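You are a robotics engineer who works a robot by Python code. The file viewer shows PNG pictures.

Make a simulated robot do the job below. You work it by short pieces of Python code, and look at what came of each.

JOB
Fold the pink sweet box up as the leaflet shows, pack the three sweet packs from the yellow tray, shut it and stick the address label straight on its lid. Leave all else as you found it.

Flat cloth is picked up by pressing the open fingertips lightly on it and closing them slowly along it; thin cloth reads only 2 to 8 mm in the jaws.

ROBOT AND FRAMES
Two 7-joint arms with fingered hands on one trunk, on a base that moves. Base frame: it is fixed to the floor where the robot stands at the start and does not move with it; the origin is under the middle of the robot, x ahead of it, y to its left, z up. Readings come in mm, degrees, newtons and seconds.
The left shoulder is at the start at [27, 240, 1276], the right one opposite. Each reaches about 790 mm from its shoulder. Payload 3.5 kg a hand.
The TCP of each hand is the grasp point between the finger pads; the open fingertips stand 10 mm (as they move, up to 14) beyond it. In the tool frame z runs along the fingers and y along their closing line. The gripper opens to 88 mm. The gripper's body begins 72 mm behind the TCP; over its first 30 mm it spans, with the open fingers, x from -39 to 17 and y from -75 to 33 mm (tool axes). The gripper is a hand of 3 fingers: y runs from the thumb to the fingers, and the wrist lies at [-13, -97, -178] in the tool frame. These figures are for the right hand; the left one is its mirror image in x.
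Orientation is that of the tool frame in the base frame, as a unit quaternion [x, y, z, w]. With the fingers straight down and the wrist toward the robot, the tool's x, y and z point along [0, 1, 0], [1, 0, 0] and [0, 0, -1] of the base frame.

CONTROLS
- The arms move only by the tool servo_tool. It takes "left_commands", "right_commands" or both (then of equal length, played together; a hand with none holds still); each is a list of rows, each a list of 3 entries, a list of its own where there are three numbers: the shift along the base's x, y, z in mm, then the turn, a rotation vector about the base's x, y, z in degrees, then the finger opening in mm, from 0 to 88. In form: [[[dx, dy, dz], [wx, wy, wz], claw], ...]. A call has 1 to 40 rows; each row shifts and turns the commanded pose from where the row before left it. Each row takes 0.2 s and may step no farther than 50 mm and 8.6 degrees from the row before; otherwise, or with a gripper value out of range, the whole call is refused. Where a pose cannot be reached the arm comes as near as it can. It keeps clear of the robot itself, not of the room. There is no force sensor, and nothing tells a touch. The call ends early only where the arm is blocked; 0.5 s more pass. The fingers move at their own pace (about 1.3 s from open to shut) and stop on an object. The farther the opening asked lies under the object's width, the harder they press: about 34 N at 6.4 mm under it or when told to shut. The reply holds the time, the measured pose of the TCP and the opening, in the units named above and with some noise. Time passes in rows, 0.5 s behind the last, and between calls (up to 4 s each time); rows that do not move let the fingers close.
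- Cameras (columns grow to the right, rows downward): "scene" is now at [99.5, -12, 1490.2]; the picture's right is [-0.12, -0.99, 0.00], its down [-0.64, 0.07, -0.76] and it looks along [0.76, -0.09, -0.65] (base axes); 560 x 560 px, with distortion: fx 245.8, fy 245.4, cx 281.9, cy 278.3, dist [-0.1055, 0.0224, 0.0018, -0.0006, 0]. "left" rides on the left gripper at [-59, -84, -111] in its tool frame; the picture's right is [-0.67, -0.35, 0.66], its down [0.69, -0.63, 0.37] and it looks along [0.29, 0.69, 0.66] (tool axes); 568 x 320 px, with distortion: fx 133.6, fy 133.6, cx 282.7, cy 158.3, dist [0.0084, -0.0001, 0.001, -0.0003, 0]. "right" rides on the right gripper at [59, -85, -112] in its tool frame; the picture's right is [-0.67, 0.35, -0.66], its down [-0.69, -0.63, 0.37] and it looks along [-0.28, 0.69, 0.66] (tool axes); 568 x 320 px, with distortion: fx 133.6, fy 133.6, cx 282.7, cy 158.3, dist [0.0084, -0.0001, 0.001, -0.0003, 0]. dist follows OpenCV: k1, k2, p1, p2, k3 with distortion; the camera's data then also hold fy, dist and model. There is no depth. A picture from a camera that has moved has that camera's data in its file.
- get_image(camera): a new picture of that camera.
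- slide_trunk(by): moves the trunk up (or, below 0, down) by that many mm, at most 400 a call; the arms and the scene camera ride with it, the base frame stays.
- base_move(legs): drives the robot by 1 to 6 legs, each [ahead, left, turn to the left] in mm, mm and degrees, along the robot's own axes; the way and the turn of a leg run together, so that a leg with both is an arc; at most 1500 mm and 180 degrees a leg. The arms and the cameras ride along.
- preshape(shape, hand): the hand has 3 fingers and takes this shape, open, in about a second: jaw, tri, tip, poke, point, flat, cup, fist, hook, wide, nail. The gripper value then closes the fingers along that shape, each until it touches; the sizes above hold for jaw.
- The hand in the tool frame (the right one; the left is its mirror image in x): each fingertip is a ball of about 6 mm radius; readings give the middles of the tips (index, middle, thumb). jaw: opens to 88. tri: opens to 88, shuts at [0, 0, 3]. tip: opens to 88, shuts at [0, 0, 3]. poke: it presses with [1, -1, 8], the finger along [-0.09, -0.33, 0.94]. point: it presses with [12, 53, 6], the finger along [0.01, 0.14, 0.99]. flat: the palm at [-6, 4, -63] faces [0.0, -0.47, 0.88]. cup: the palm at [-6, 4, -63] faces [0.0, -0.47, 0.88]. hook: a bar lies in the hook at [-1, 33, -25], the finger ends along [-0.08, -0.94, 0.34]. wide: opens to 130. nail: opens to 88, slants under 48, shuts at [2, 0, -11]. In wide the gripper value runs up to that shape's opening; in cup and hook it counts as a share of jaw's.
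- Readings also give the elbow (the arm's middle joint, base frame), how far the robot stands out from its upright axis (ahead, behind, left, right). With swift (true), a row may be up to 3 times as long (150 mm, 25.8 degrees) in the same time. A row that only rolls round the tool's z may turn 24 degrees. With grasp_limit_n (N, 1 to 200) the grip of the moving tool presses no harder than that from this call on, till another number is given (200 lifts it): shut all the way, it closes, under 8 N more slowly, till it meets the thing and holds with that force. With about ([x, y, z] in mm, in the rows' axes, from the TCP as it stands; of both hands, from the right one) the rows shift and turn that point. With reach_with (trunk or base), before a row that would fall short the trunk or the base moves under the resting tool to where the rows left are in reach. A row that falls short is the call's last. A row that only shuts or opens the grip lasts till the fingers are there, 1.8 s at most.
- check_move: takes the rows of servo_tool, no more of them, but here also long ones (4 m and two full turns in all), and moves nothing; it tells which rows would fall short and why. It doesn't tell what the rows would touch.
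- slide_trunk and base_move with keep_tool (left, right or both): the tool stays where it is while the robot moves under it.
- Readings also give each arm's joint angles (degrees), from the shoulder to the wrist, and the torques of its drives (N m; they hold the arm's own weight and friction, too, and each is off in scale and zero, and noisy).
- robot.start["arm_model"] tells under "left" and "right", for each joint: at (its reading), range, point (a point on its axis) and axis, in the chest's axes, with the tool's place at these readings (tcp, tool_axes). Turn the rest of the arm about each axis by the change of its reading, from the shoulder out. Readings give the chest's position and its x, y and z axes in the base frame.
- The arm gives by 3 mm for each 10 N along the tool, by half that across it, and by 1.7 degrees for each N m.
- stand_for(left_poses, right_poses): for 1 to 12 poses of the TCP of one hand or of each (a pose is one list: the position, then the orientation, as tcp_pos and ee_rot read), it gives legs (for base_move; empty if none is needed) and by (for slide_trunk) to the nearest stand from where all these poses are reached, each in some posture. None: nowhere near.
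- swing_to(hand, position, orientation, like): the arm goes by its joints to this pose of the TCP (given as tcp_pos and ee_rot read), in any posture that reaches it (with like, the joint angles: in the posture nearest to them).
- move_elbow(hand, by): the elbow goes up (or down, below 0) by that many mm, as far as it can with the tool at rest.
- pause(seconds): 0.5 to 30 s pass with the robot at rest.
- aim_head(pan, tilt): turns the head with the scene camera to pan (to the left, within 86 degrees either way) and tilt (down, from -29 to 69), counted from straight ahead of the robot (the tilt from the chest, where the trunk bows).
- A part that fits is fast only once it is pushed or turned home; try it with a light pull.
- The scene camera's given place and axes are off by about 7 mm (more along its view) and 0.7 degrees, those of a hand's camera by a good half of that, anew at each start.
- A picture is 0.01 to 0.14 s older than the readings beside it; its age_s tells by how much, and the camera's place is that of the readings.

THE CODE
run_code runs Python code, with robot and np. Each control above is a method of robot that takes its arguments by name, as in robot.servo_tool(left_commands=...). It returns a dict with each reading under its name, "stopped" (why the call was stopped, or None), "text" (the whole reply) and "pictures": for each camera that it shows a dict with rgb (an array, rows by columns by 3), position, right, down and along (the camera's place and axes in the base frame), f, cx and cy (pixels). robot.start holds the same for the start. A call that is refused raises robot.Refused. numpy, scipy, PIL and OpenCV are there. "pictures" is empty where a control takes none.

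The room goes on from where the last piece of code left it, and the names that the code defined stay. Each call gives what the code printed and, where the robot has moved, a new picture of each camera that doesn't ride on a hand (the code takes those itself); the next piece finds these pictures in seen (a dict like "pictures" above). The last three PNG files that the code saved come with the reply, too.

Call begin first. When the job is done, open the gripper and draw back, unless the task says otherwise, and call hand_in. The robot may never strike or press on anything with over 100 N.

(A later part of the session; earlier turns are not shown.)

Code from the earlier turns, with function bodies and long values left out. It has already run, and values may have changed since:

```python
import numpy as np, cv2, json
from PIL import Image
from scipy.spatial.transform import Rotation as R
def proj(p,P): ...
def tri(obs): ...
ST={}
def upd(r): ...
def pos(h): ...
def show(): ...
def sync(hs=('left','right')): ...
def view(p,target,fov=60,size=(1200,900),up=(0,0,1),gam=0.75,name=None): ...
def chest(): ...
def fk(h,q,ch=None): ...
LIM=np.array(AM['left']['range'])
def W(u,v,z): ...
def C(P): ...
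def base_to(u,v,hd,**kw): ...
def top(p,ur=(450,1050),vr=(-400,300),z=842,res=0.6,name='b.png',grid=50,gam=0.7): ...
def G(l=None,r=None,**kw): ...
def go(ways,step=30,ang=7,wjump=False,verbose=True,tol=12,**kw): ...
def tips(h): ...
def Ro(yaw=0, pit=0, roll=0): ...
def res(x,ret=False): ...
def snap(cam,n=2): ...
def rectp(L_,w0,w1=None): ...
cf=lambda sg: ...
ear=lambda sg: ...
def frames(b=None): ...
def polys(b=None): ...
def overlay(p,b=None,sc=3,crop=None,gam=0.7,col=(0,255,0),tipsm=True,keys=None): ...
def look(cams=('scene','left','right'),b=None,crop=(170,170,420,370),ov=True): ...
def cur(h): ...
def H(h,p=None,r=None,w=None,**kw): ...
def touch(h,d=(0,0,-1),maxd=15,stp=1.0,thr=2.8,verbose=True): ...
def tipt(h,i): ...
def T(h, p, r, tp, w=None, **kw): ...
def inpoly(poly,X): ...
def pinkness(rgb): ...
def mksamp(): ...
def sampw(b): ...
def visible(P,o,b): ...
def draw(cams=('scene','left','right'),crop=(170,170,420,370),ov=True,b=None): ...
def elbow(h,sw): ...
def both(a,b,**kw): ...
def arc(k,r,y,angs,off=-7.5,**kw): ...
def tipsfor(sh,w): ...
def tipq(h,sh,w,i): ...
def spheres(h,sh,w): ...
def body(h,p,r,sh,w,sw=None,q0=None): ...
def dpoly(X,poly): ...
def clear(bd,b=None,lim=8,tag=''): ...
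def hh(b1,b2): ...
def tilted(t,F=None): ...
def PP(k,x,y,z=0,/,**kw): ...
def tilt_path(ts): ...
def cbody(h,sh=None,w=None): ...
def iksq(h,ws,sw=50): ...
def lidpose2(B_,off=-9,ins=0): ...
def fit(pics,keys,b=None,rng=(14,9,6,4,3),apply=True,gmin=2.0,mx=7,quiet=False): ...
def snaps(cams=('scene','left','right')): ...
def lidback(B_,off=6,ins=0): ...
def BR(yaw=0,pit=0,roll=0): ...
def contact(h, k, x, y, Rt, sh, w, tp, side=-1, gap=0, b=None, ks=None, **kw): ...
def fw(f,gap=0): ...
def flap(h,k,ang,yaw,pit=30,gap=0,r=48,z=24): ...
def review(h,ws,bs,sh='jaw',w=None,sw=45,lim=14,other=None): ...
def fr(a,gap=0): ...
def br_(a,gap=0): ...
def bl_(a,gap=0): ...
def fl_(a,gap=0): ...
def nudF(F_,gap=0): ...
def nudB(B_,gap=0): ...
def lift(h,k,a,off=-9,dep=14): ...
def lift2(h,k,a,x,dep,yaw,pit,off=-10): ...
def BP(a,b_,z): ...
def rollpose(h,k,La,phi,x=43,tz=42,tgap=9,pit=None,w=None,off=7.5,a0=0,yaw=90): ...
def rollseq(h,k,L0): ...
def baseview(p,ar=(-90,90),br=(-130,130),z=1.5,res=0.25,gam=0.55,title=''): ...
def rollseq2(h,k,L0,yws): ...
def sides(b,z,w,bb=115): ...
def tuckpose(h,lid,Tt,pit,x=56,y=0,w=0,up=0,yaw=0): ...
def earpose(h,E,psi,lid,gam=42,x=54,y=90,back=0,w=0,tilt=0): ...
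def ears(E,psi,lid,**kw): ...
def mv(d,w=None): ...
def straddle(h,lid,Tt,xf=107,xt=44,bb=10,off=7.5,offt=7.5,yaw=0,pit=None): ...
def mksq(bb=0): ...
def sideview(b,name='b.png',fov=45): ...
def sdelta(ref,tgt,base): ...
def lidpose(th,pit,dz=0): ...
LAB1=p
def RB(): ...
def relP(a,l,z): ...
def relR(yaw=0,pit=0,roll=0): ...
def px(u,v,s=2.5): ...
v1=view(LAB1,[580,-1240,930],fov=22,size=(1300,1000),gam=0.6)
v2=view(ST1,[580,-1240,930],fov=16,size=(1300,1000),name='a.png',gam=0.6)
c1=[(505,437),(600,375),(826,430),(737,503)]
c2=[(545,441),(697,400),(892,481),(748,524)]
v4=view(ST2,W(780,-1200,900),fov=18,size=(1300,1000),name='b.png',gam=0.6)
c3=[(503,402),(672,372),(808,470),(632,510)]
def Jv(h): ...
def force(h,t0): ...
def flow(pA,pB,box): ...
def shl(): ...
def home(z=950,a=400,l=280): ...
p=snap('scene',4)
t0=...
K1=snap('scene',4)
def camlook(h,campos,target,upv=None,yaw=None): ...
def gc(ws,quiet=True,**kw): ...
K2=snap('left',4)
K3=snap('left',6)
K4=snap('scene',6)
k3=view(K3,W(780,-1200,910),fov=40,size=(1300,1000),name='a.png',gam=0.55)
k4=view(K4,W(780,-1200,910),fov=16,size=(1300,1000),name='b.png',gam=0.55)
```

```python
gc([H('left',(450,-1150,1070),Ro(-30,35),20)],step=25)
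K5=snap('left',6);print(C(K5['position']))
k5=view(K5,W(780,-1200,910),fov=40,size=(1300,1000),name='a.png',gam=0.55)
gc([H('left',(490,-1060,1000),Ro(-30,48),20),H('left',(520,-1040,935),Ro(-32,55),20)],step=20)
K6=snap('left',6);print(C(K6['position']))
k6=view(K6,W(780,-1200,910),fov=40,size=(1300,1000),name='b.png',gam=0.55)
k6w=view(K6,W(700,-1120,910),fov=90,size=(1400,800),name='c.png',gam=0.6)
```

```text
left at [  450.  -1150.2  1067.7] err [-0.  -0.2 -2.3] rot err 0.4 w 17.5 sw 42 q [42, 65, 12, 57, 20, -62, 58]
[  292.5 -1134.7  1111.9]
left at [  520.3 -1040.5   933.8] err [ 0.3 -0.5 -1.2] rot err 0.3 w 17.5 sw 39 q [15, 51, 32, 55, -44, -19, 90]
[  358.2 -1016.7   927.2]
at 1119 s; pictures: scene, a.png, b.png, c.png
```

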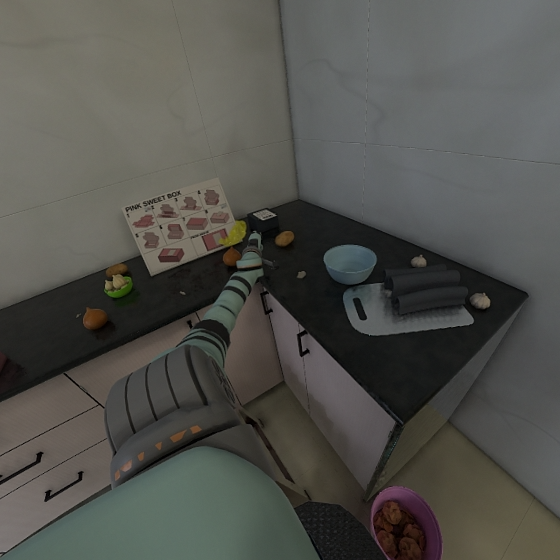

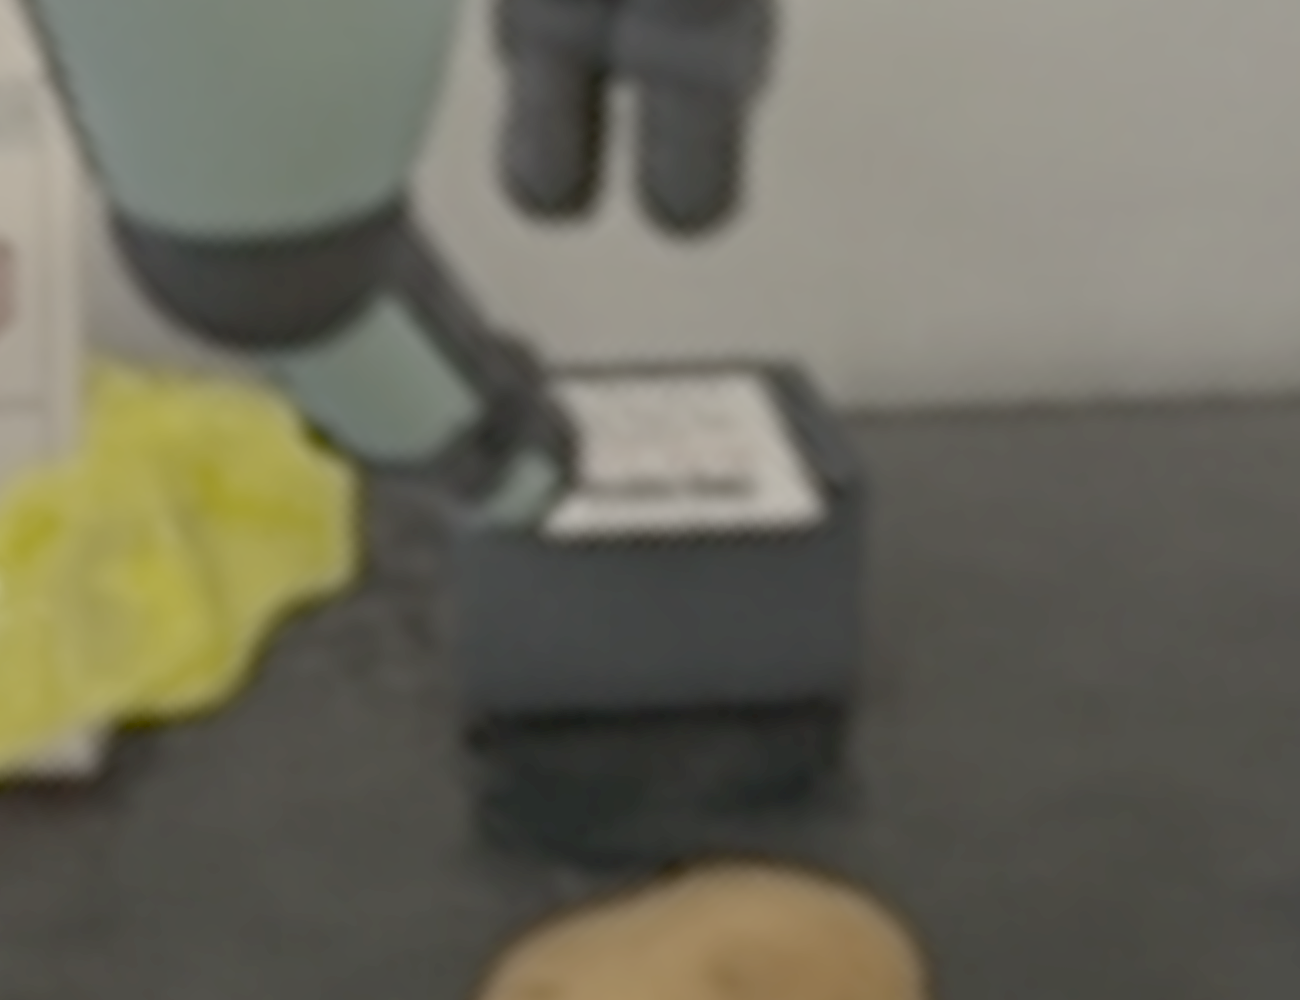

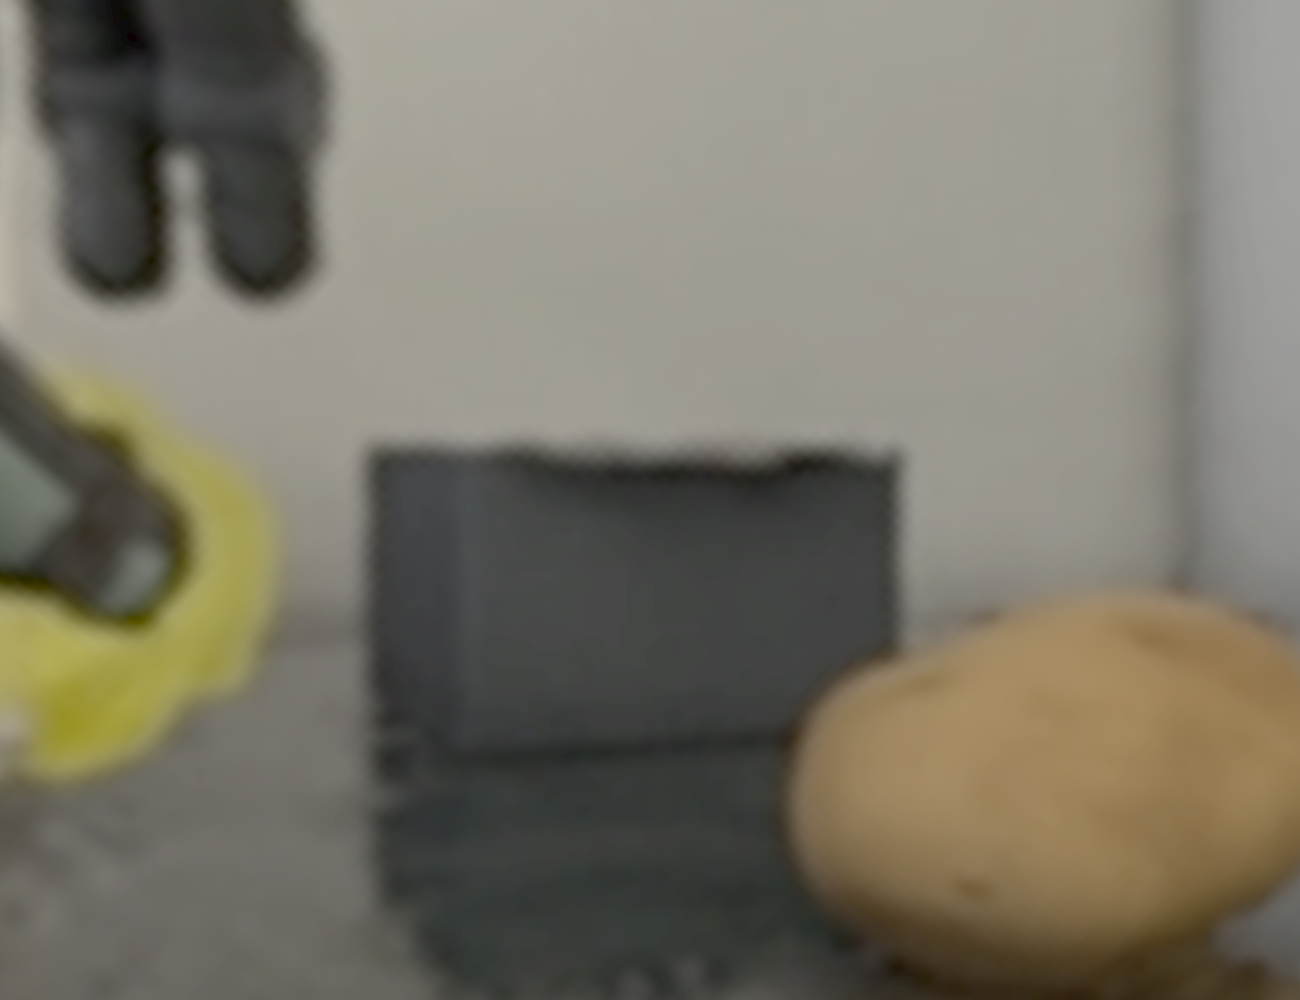

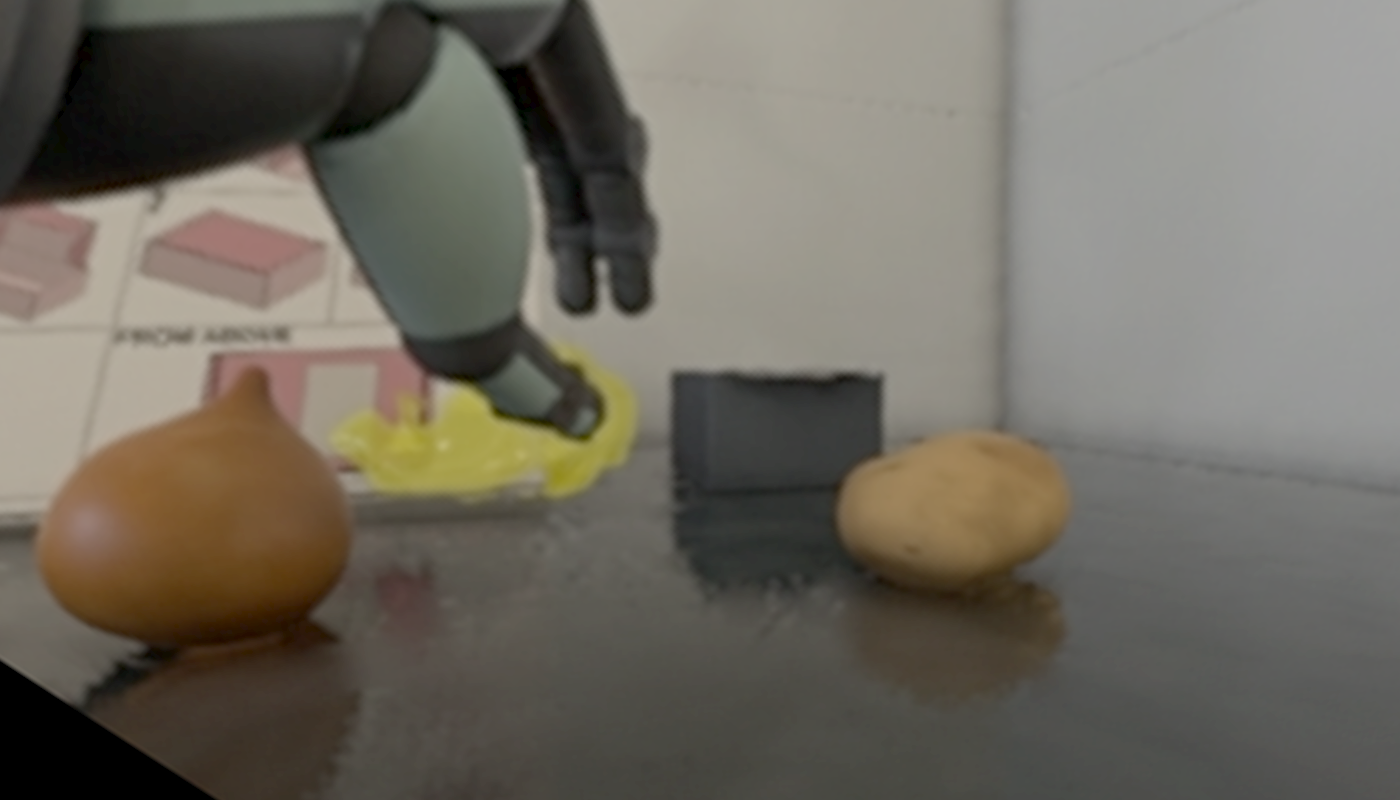

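```python
def tr_(nm,obs):
    P=tri(obs);print(nm,C(P).round(1),[np.round(proj(v_,P[None])[0]-x).tolist() for v_,x in obs]);return C(P)
LB={}
LB['BL']=tr_('BL',[(v1,c1[0]),(v2,c2[0]),(v4,c3[0]),(k3,(465,407)),(k4,(440,380))])
LB['BR']=tr_('BR',[(v1,c1[1]),(v2,c2[1]),(v4,c3[1]),(k3,(728,387)),(k4,(688,330)),(k5,(762,375))])
LB['FR']=tr_('FR',[(v1,c1[2]),(v2,c2[2]),(v4,c3[2]),(k3,(895,487)),(k4,(875,505)),(k5,(826,520))])
LB['FL']=tr_('FL',[(v1,c1[3]),(v2,c2[3]),(v4,c3[3]),(k3,(598,530)),(k5,(545,532)),(k6,(565,472))])
tr_('D top BL',[(k3,(380,402)),(k6,(368,452)),(v4,(425,398)),(v2,(458,452))])
tr_('D top BR',[(k3,(742,368)),(k5,(795,362)),(v4,(688,358))])
tr_('D top FR',[(k3,(895,450)),(k5,(865,470)),(k6,(900,452))])
tr_('D bot FL',[(k3,(485,765)),(k5,(465,722)),(k6,(465,752)),(v1,(642,655)),(v4,(540,660))])
tr_('D bot FR',[(k3,(888,700)),(k5,(858,697)),(v4,(812,605))])
K7=snap('scene',4)
k7=view(K7,W(600,-1100,880),fov=45,size=(1300,1000),name='a.png',gam=0.6)
k8=view(LAB1,W(600,-1100,880),fov=45,size=(1300,1000),name='b.png',gam=0.6)
k9=view(K1,W(600,-1100,880),fov=45,size=(1300,1000),name='c.png',gam=0.6)
```

```text
BL [  842.4 -1167.2   926.6] [[-3.0, 4.0], [1.0, 0.0], [-2.0, -3.0], [-4.0, -7.0], [9.0, 6.0]]
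BR [  839.5 -1245.8   926.5] [[-2.0, 2.0], [0.0, 0.0], [9.0, -2.0], [-16.0, -9.0], [5.0, 6.0], [2.0, 3.0]]
FR [  726.1 -1241.2   923.6] [[-2.0, 8.0], [5.0, -6.0], [5.0, -1.0], [-8.0, -0.0], [-3.0, -2.0], [1.0, 0.0]]
FL [  730.  -1164.3   921.2] [[-3.0, 7.0], [-2.0, 1.0], [-5.0, -3.0], [-5.0, -2.0], [-3.0, 6.0], [27.0, -13.0]]
D top BL [  873.7 -1149.9   920.2] [[-4.0, 1.0], [-2.0, 5.0], [3.0, -1.0], [1.0, -4.0]]
D top BR [  853.8 -1259.6   925.6] [[-10.0, -1.0], [1.0, 3.0], [7.0, -2.0]]
D top FR [  758.  -1261.    923.2] [[-4.0, -1.0], [5.0, 5.0], [-1.0, -4.0]]
D bot FL [  761.1 -1144.    851.6] [[-7.0, -4.0], [6.0, -7.0], [-1.0, 0.0], [2.0, 8.0], [2.0, -1.0]]
D bot FR [  754.6 -1259.8   852.7] [[-4.0, -3.0], [-0.0, 0.0], [3.0, 2.0]]
at 1119 s; pictures: a.png, b.png, c.png
```

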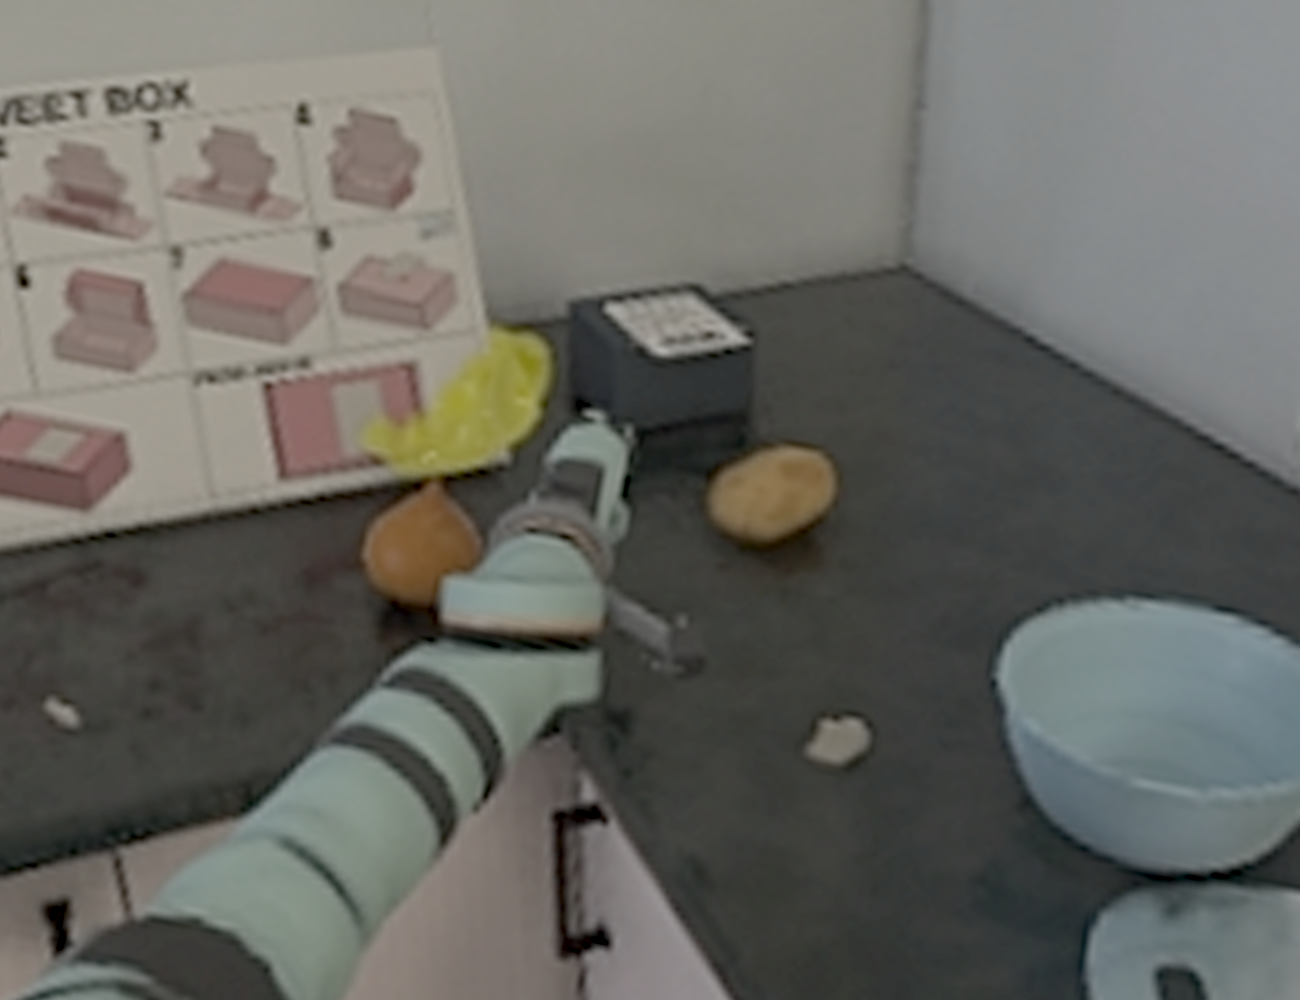

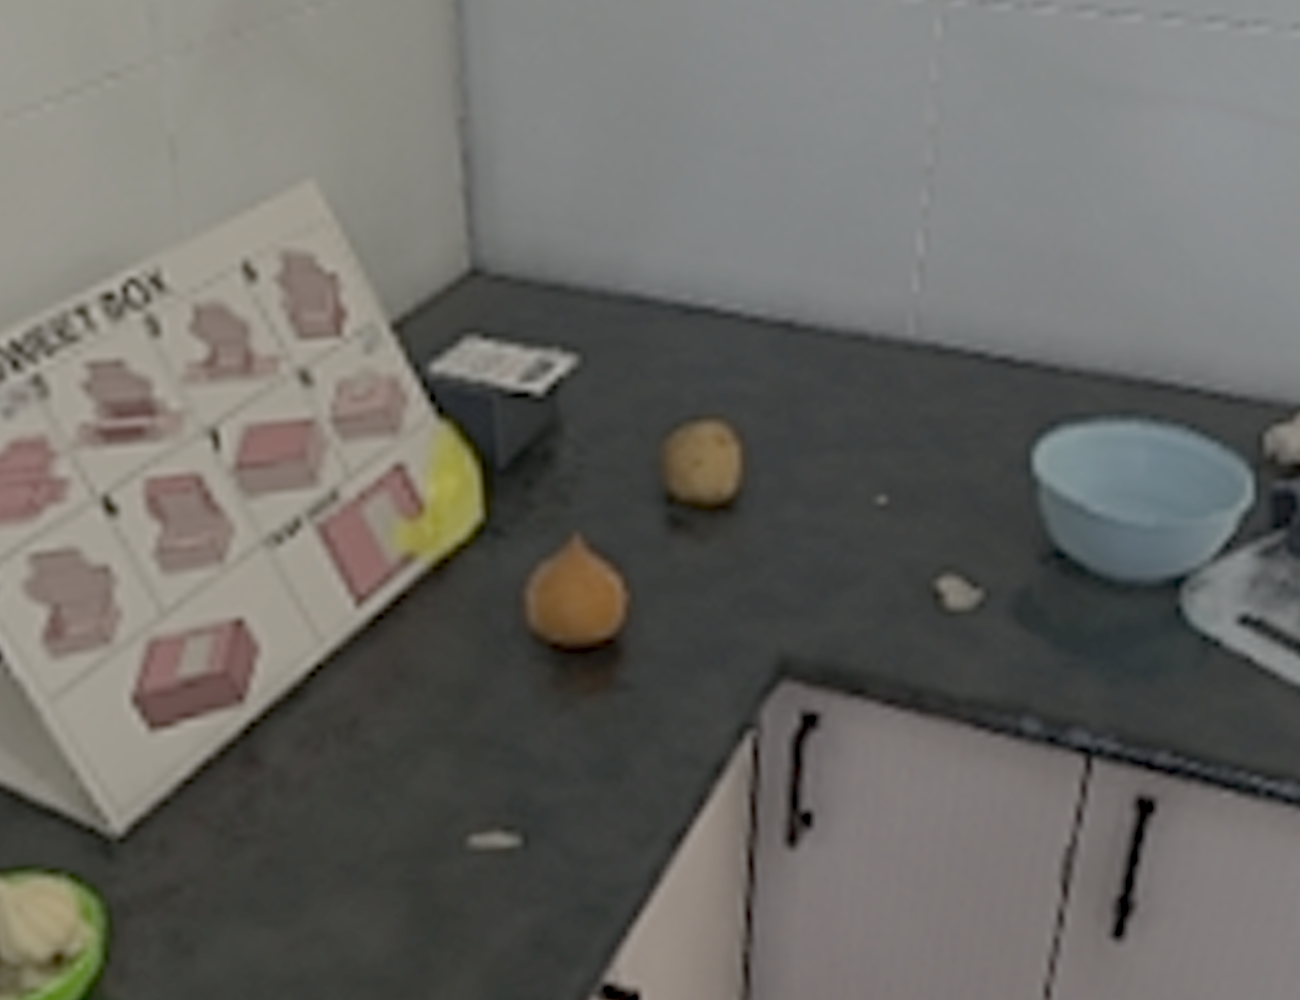

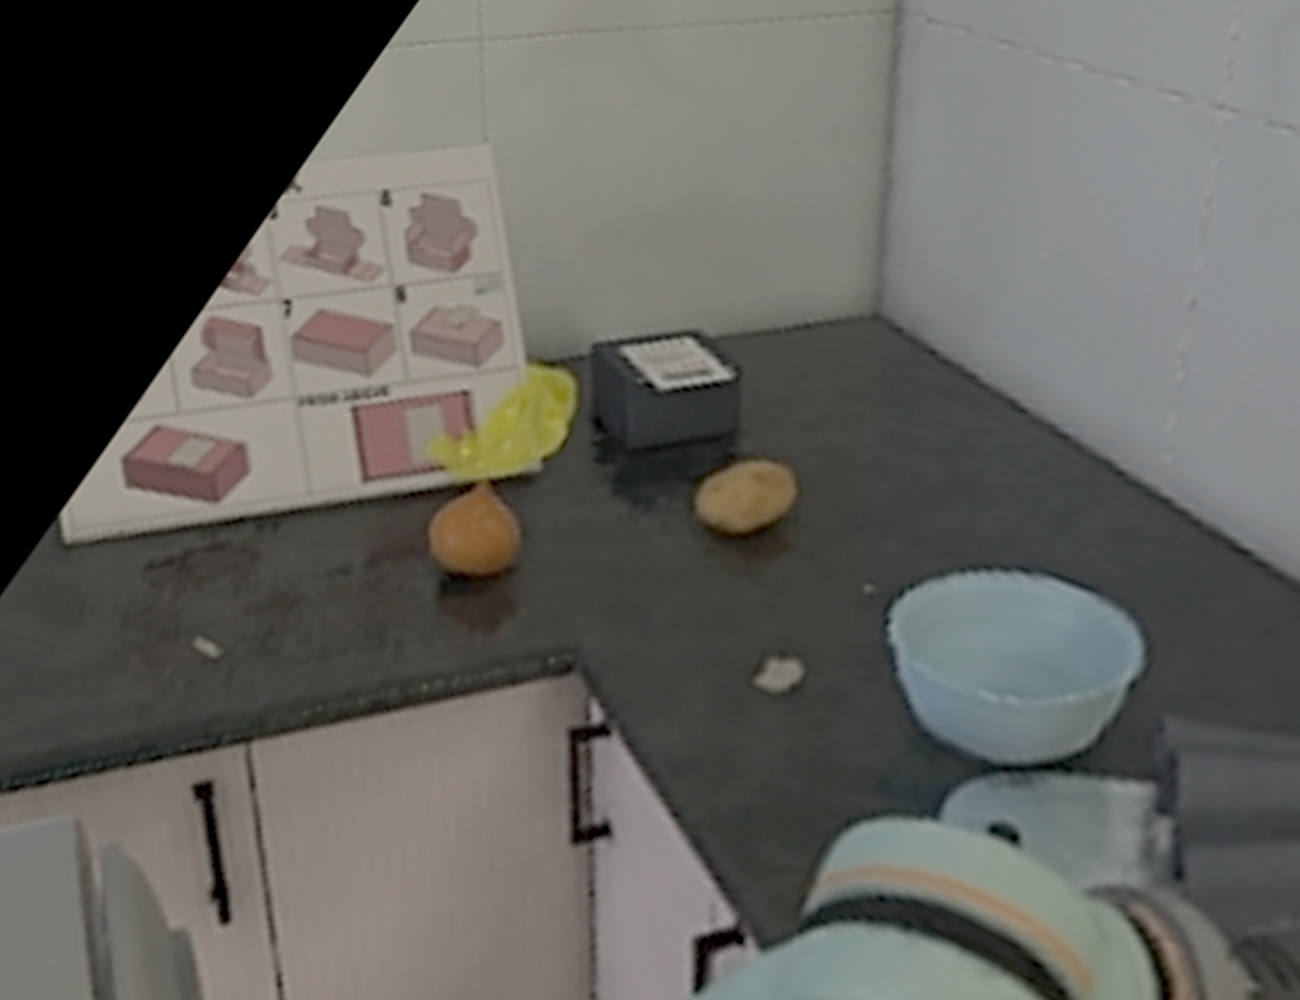

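```python
tr_('potato c',[(k7,(772,497)),(k8,(703,463)),(k9,(746,497)),(k6w,(953,510))])
tr_('potato top',[(k7,(792,446)),(k8,(708,420)),(k9,(760,460)),(k6w,(985,430))])
tr_('onion tip',[(k7,(432,482)),(k8,(577,534)),(k9,(484,482)),(k6w,(255,368))])
tr_('onion c',[(k7,(422,553)),(k8,(577,603)),(k9,(475,537)),(k6w,(195,535))])
tr_('bowl rim c',[(k8,(1142,478)),(k9,(1016,637))])
tr_('leaf foot R',[(k7,(510,460)),(k9,(541,467)),(k3,(92,868))])
tr_('leaf top R',[(k7,(437,47)),(k8,(314,176)),(k9,(490,143))])
tr_('leaf foot L',[(k8,(118,838)),(k9,(66,543))])
tr_('inner corner',[(k8,(785,662)),(k9,(572,655))])
tr_('yellow R',[(k7,(553,365)),(k9,(578,392)),(k6w,(637,405))])
tr_('peel',[(k7,(838,740)),(k8,(958,592)),(k9,(779,673))])
q=np.array(ST['left_joint angles']);c,A=chest();sh_=c+A@[38.7,239.4,1.3]
from scipy.optimize import minimize
for nm,tp_ in dict(tcp=[0,0,0],jaw0=[0,0,3],point=[-12,53,6]).items():
    f=lambda x:-np.linalg.norm(fk('left',x)[0]+fk('left',x)[1]@tp_-sh_)
    s_=minimize(f,q,bounds=LIM.tolist());print(nm,-s_.fun,s_.x.round())
```

```text
potato c [  584.8 -1186.    872.5] [[1.0, -2.0], [0.0, 2.0], [0.0, 1.0], [-2.0, -1.0]]
potato top [  587.8 -1201.8   904.8] [[1.0, 1.0], [-1.0, 3.0], [2.0, -0.0], [-3.0, -7.0]]
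onion tip [ 596.1 -951.   927.2] [[2.0, -2.0], [1.0, 4.0], [-1.0, -1.0], [2.0, -2.0]]
onion c [ 590.6 -938.   879.9] [[-1.0, 1.0], [2.0, -0.0], [-2.0, 1.0], [10.0, -5.0]]
bowl rim c [  226.1 -1214.6   922. ] [[-0.0, -3.0], [-1.0, 3.0]]
leaf foot R [  726.3 -1044.9   863.6] [[-0.0, 1.0], [1.0, 3.0], [-3.0, -16.0]]
leaf top R [  858.  -1048.7  1137. ] [[0.0, -2.0], [0.0, 2.0], [0.0, 0.0]]
leaf foot L [ 766.1 -626.8  851.9] [[-0.0, -1.0], [-0.0, 1.0]]
inner corner [ 439.3 -969.3  846.3] [[0.0, 0.0], [0.0, -0.0]]
yellow R [  799.9 -1108.2   902. ] [[0.0, -1.0], [-0.0, 1.0], [-0.0, 0.0]]
peel [  340.  -1095.2   856.7] [[-1.0, -1.0], [0.0, -0.0], [0.0, 1.0]]
tcp 831.4607180481162 [170.  18.  17.  11. -65. -11. 124.]
jaw0 834.0959144995658 [170.  18.  19.  11. -66. -11. 126.]
point 867.0142409644308 [170.  18.  17.  11. -23. -13.  49.]
at 1119 s; pictures: none, as the robot has not moved
```

```python
TRV=np.array([[0,126,883,31],[50,96,948,24.6],[60,92,960,23.5],[120,58,1032,17],[180,31,1100,11.5],[221,14,1146,8.3],[240,8,1163,7.2],[351,-15,1276,1.9],[455,-22,1380,0]],float)
def chest_at(u,v,hd,tv):
    fx,z,bow=[np.interp(tv,TRV[:,0],TRV[:,i]) for i in(1,2,3)]
    Rz=R.from_euler('z',hd,degrees=True);A=(Rz*R.from_euler('y',bow,degrees=True)).as_matrix()
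    return np.array([u,v,0])+Rz.apply([fx,2.5,z]),A     # counter frame
# base outline
th_=np.linspace(0,np.pi/2,7)
OUT=[]
for sx,sy in((1,1),(-1,1),(-1,-1),(1,-1)):
    OUT+=[(sx*(225-95+95*np.cos(t)),sy*(207-95+95*np.sin(t))) for t in th_]+[(sx*222,sy*190),(sx*205,sy*200)]
from scipy.spatial import ConvexHull
OUT=np.array(OUT);HUL=ConvexHull(OUT).equations
def gap(u,v,hd,bucket=True):
    pts=[(-90,-290),(-88,-340),(-74,-720),(-73,-765),(-45,-790),(-172,-962),(-172,-1100),(-172,-1300),(-60,-962)]+[(-70,v_) for v_ in range(-350,-720,-40)]
    if bucket: pts+=[(-312+108*np.cos(t),-993+108*np.sin(t)) for t in np.linspace(0,2*np.pi,30)]
    P=R.from_euler('z',-hd,degrees=True).apply(np.c_[np.array(pts)-[u,v],np.zeros(len(pts))])[:,:2]
    return (P@HUL[:,:2].T+HUL[:,2]).max(1)
def best(h,tgt,tp_,bucket,x0,marg=8):
    tp_=np.array(tp_,float)
    def pp(x):
        p,M,pts,_=fk(h,x[4:],chest_at(*(x[:4]*[10,10,1,10])));return p+M@tp_,pts,M
    f=lambda x:np.linalg.norm((pp(x)[0]-tgt)*[1,1,3])
    cons=[dict(type='ineq',fun=lambda x:gap(x[0]*10,x[1]*10,x[2],bucket)-marg),dict(type='ineq',fun=lambda x:pp(x)[1][3:,2]-912)]
    s_=minimize(f,x0,bounds=[(-70,-20),(-140,-30),(-180,180),(0,35)]+(LIM+[2,-2]).tolist(),constraints=cons,method='SLSQP',options=dict(maxiter=300))
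    return s_.fun,(s_.x[:4]*[10,10,1,10]).round(),s_.x[4:].round(),pp(s_.x)[0].round(),pp(s_.x)[2][:,1].round(2)
for bucket in(True,False):
    for h,x0 in(('left',[-30,-64,-90,6,60,70,17,15,-40,-11,90]),('left',[-34,-62,-70,6,60,70,17,15,-40,-11,90]),('right',[-36,-64,35,6,60,70,17,15,-40,-11,90]),('right',[-33,-64,0,6,60,70,17,15,-40,-11,90])):
        print(bucket,h,best(h,LB['FL'],[0,0,3],bucket,np.array(x0,float)))
```

```text
True left (np.float64(55.93572085334394), array([-290., -652.,  -89.,   11.]), array([ 79.,  91., -27.,   7., -28.,  -5.,  84.]), array([  679., -1142.,   922.]), array([ 0.4, -0.4,  0.8]))
True left (np.float64(55.93563193495663), array([-290., -652.,  -89.,   11.]), array([ 79.,  91., -27.,   7., -27.,  -5.,  84.]), array([  679., -1142.,   922.]), array([ 0.4, -0.4,  0.8]))
True right (np.float64(119.97121825203675), array([-357., -643.,   31.,    0.]), array([ 98.,  86., -38.,   5.,   0.,  -9.,  74.]), array([  624., -1108.,   922.]), array([ 0.4, -0.3,  0.8]))
True right (np.float64(119.97111359108834), array([-357., -643.,   31.,    0.]), array([ 98.,  86., -38.,   5.,   1.,  -9.,  76.]), array([  624., -1108.,   922.]), array([ 0.4, -0.4,  0.8]))
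False left (np.float64(14.09337673836377), array([-298., -755.,  -75.,    0.]), array([103.,  81., -43.,   5.,   4., -12.,  87.]), array([  717., -1159.,   921.]), array([0.6, 0.1, 0.8]))
False left (np.float64(14.09479772689678), array([-298., -755.,  -75.,    0.]), array([103.,  81., -43.,   5.,   2., -10.,  82.]), array([  717., -1159.,   921.]), array([0.6, 0. , 0.8]))
False right (np.float64(76.92629456261567), array([-348., -835.,   62.,   29.]), array([ -1.,  91.,  34.,  10., -75., -10., 123.]), array([  659., -1134.,   921.]), array([0.6, 0.3, 0.7]))
False right (np.float64(23.000448958844412), array([-320., -797.,   28.,    0.]), array([ 119.,   76., -145.,   17.,  -85.,   -8.,  122.]), array([  708., -1157.,   921.]), array([ 0.7,  0.6, -0.4]))
at 1119 s; pictures: none, as the robot has not moved
```

```python
gc([H('left',(480,-1020,1020),Ro(-32,45),20),H('left',(200,-900,1040),Ro(-45,40),20)],step=30)
upd(robot.slide_trunk(by=130));sync()
home(z=1050,a=430)
upd(robot.base_move(legs=[[-60,-200,0]]));sync()
upd(robot.base_move(legs=[[0,0,90]]));sync()
base_to(-520,430,0)
base_to(-60,430,0)
upd(robot.aim_head(pan=0,tilt=45));TR1=snap('scene',4)
top(TR1,ur=(400,800),vr=(200,700),z=868,res=0.45,name='b.png',grid=50);show()
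```

```text
left hand would fall short: row 2 (row 2: joint 1, 4 at its end (1 is at the shoulder); short by 29.0 mm and 1.0 degrees; the last pose is in reach with the trunk moved by 50.0 mm; with reach_with the robot looks for a place from which the rows are in reach)
left fingertips at the last pose, as now bent (base frame): [[70.0, -935.0, 1046.0], [81.0, -926.0, 1046.0], [58.0, -911.0, 1026.0]]
Traceback (most recent call last):
  File "code206", line 1, in <module>
    gc([H('left',(480,-1020,1020),Ro(-32,45),20),H('left',(200,-900,1040),Ro(-45,40),20)],step=30)
    ~~^^^^^^^^^^^^^^^^^^^^^^^^^^^^^^^^^^^^^^^^^^^^^^^^^^^^^^^^^^^^^^^^^^^^^^^^^^^^^^^^^^^^^^^^^^^^
  File "code197", line 10, in gc
    print(r['text']);raise RuntimeError('check failed, not moved')
                     ^^^^^^^^^^^^^^^^^^^^^^^^^^^^^^^^^^^^^^^^^^^^^
RuntimeError: check failed, not moved
at 1119 s; pictures: scene
```

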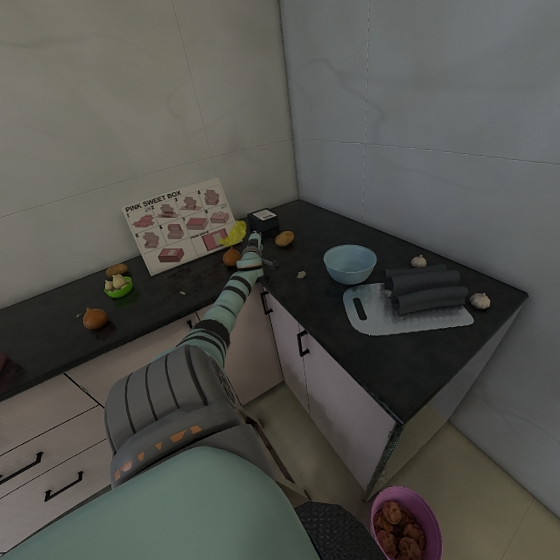

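```python
gc([H('left',(480,-1020,1020),Ro(-32,45),20)],step=30)
upd(robot.slide_trunk(by=130));sync()
gc([H('left',(250,-980,1080),Ro(-55,35),20)],step=35)
home(z=1050,a=430)
upd(robot.base_move(legs=[[-60,-200,0]]));sync()
upd(robot.base_move(legs=[[0,0,90]]));sync()
base_to(-520,430,0)
base_to(-60,430,0)
upd(robot.aim_head(pan=0,tilt=45));TR1=snap('scene',4)
top(TR1,ur=(400,800),vr=(200,700),z=868,res=0.45,name='b.png',grid=50);show()
```

```text
left at [  479.7 -1021.3  1018.5] err [-0.3 -1.3 -1.5] rot err 0.4 w 17.5 sw 63 q [-2, 67, 29, 80, 13, -49, 75]
left at [ 248.7 -979.7 1082.3] err [-1.3  0.3  2.3] rot err 0.4 w 17.5 sw 34 q [-9, 32, 35, 122, 32, -67, 41]
every row is in reach
left fingertips at the last pose, as now bent (base frame): [[-209.0, -1025.0, 1055.0], [-195.0, -1027.0, 1055.0], [-200.0, -997.0, 1040.0]]
right fingertips at the last pose, as now bent (base frame): [[-753.0, -943.0, 1056.0], [-767.0, -941.0, 1056.0], [-754.0, -915.0, 1040.0]]
left at [  -49.8 -1029.5  1050.7] err [0.  0.2 0.7] rot err 0.3 w 17.5 sw 25 q [-2, 22, 1, 137, 31, -76, 38]
right at [ -610.2 -1029.4  1049.7] err [-0.5  0.2 -0.3] rot err 0.3 w 20.2 sw 25 q [-2, 22, 2, 137, 32, -77, 37]
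base [-522.2  427.3    0. ] 0.5999999999999996
base [-63.3 430.6   0. ] -0.5999999999999996
left [ 471.4  639.3 1048.9] y [0.85, -0.13, 0.51] z [0.5, -0.08, -0.86] w 17.5 jaw q [-2.3, 22.4, 0.9, 136.5, 30.6, -75.5, 37.9] elb [83.0, 777.4, 994.0]
right [ 382.3   86.2 1050.6] y [0.86, -0.14, 0.5] z [0.49, -0.08, -0.87] w 20.2 jaw q [-2.3, 22.1, 2.1, 136.7, 32.2, -76.7, 37.3] elb [-26.9, 76.6, 992.6]
t 1143.5 base [0.9, 435.2, -9.1] chest [-16.8, 433.5, 1276.6]
at 1144 s; pictures: scene, b.png
```

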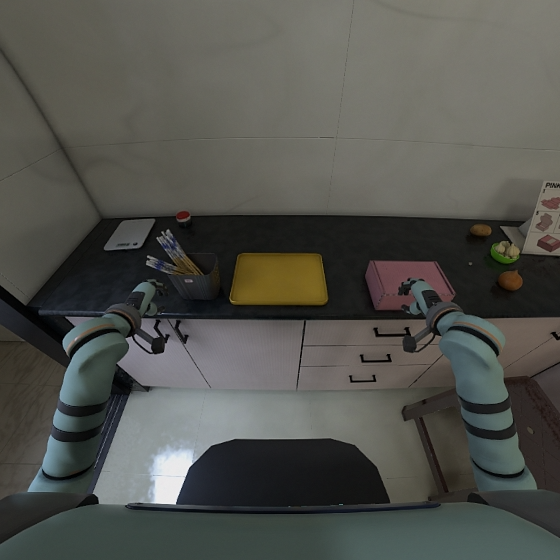

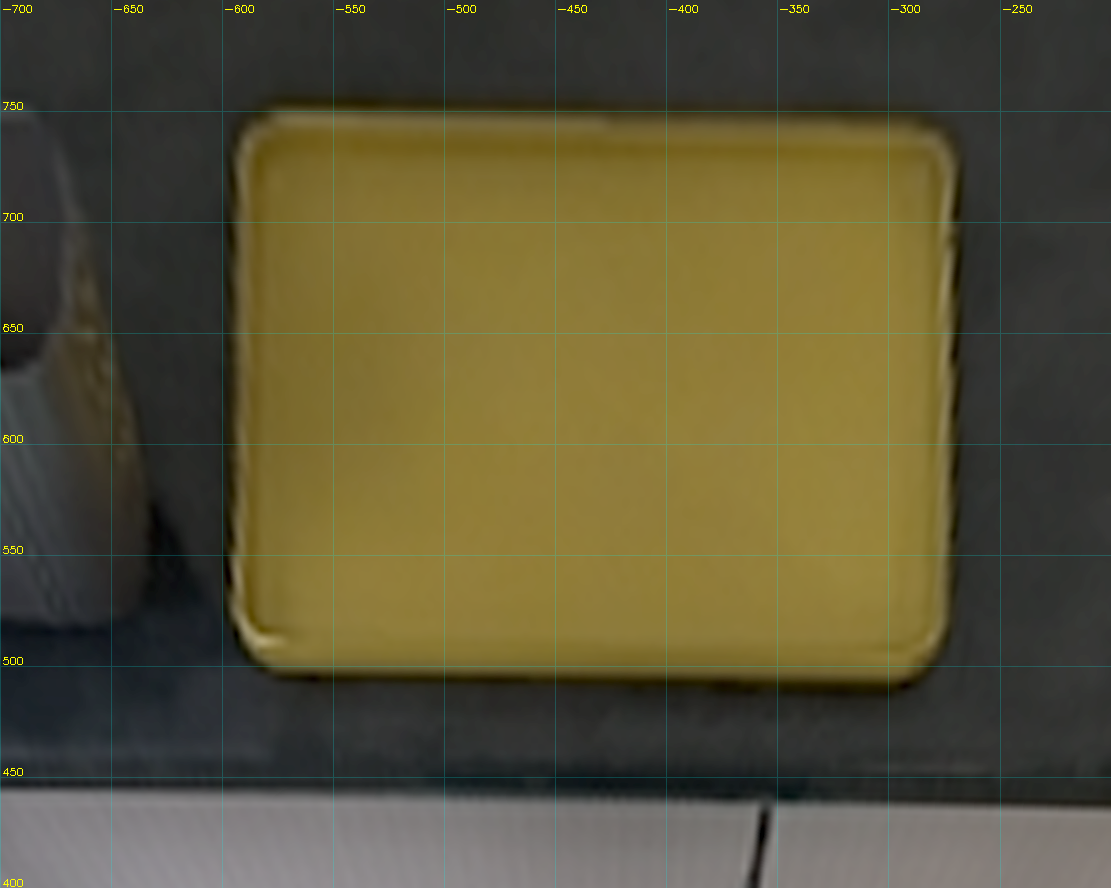

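```python
TRAY0=dict(u=625,v=433.5,yaw=-0.8)
gc([G(l=((330,720,1000),Ro(0,30),20),r=((480,380,960),Ro(10,15),6)),H('right',(540,433,900),Ro(0,3),6),H('right',(540,433,872))],step=25)
touch('right',maxd=18,stp=1.5,thr=3)
pr_=snap('right',4);view(pr_,W(540,450,860),fov=80,size=(1300,900),name='a.png',gam=0.6);
```

```text
left at [ 328.2  719.6 1001.2] err [-1.8 -0.4  1.2] rot err 0.4 w 17.5 sw 30 q [-16, 24, 1, 137, 26, -60, 32]
right at [537.5 433.  874.5] err [-2.5  0.   2.5] rot err 0.2 w 5.6 sw 39 q [54, 0, -41, 46, 22, -65, 70]
right touch [(1.0, 867.4, 15.6), (1.2, 866.1, 15.5), (1.8, 865.2, 15.0), (1.3, 863.2, 15.4), (3.0, 863.4, 15.5), (2.2, 861.1, 15.3), (3.5, 860.9, 13.7)] 
 tips [[547.8, 436.9, 860.9], [547.3, 423.3, 862.5], [529.2, 432.3, 860.9]] cmd [540.  433.  861.5]
at 1152 s; pictures: scene, a.png
```

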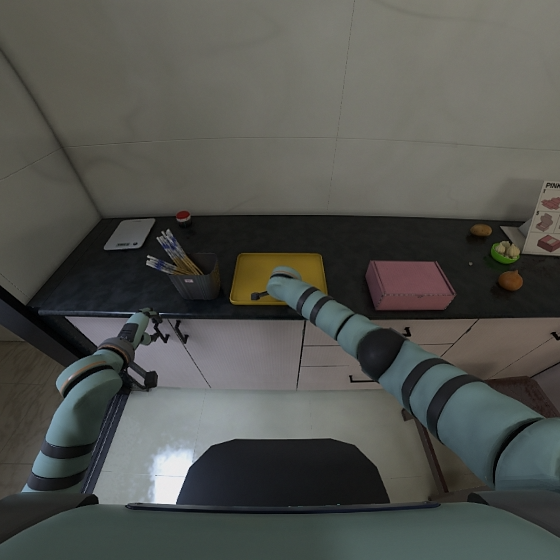

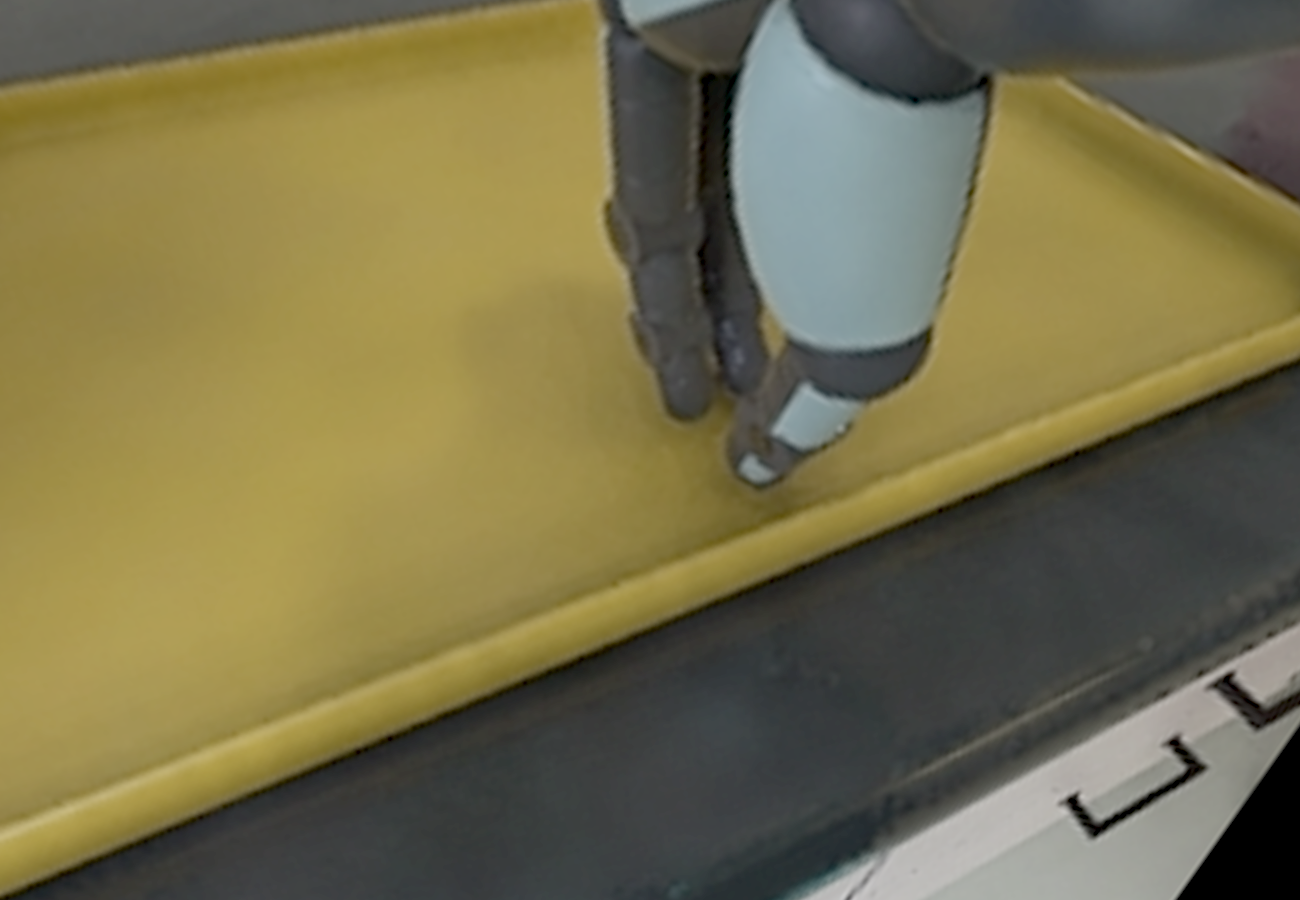

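```python
gc([H('right',(540,433,866.5)),H('right',(536,433,868),Ro(0,-15),2)],step=3,ang=5)
t0=np.array(ST['right_joint torques'])
for u in np.arange(530,494,-5.):
    go(H('right',(u,433,868)),step=2.5,verbose=False);F=force('right',t0)
    print(u,(C(pos('right'))-cur('right')).round(1),F.round(1),tips('right')[2].round(1))
    if np.linalg.norm(F)>12: break
p=snap('scene',3);top(p,ur=(350,800),vr=(200,700),z=868,res=0.45,name='b.png',grid=50);
```

```text
right hand would fall short: row 2 (row 2: the arm is stretched; short by 1.0 mm and 4.0 degrees; the last pose is in reach with the trunk moved by -100.0 mm; with reach_with the robot looks for a place from which the rows are in reach)
right fingertips at the last pose, as now bent (base frame): [[601.0, 353.0, 864.0], [599.0, 339.0, 865.0], [582.0, 350.0, 870.0]]
Traceback (most recent call last):
  File "code209", line 1, in <module>
    gc([H('right',(540,433,866.5)),H('right',(536,433,868),Ro(0,-15),2)],step=3,ang=5)
    ~~^^^^^^^^^^^^^^^^^^^^^^^^^^^^^^^^^^^^^^^^^^^^^^^^^^^^^^^^^^^^^^^^^^^^^^^^^^^^^^^^
  File "code197", line 10, in gc
    print(r['text']);raise RuntimeError('check failed, not moved')
                     ^^^^^^^^^^^^^^^^^^^^^^^^^^^^^^^^^^^^^^^^^^^^^
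RuntimeError: check failed, not moved
at 1152 s; pictures: scene
```

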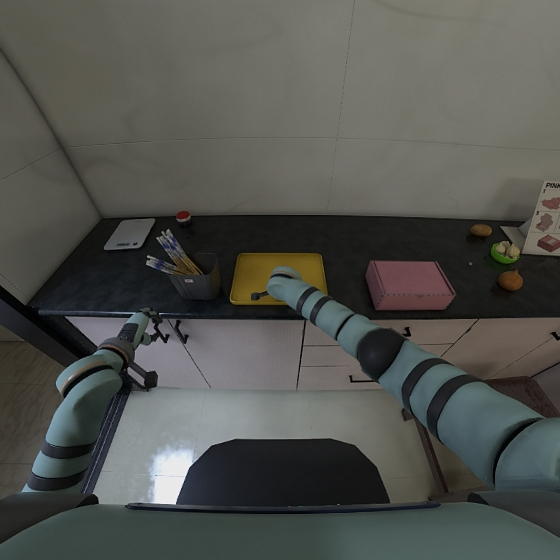

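```python
gc([H('right',(540,433,866.5)),H('right',(533,433,867.5),Ro(0,-7),2)],step=3,ang=5)
t0=np.array(ST['right_joint torques'])
for u,pt in zip(np.arange(528,492,-5.),(-8,-10,-11,-12,-13,-14,-15,-15)):
    go(H('right',(u,433,868),Ro(0,pt)),step=2.5,verbose=False);F=force('right',t0)
    print(u,(C(pos('right'))-cur('right')).round(1),F.round(1),tips('right')[2].round(1))
    if abs(C(pos('right'))[0]-u)>6: break
p=snap('scene',3);top(p,ur=(350,800),vr=(200,700),z=868,res=0.45,name='b.png',grid=50);
```

```text
right at [530.1 431.3 869.5] err [-2.9 -1.7  2. ] rot err 0.2 w 2.0 sw 41 q [60, -2, -39, 34, 35, -67, 63]
528.0 [-1.5 -0.7  0.8] [ 0.6 -0.1 -1. ] [518.  431.9 866.8]
523.0 [-0.3 -1.1  2. ] [-0.9  0.7 -1.4] [516.4 431.5 868.9]
518.0 [-0.6 -0.6  2.6] [-1.7  0.1 -2.9] [509.5 431.8 869.3]
513.0 [ 0.3 -0.5  1.9] [-3.5 -0.  -2.3] [505.5 432.5 868.6]
508.0 [-1.4  0.2  2.4] [-2.8  0.7 -2.4] [497.6 433.8 870.7]
503.0 [ 0.2 -0.9  2.4] [-3.5  0.5 -2.6] [495.6 431.8 871.5]
498.0 [-0.8 -1.1  3.1] [-3.1  0.4 -2.5] [489.5 431.1 870. ]
493.0 [-0.3 -0.5  1.8] [-2.2 -0.2 -3.2] [485.6 432.4 869.8]
at 1160 s; pictures: scene, b.png
```

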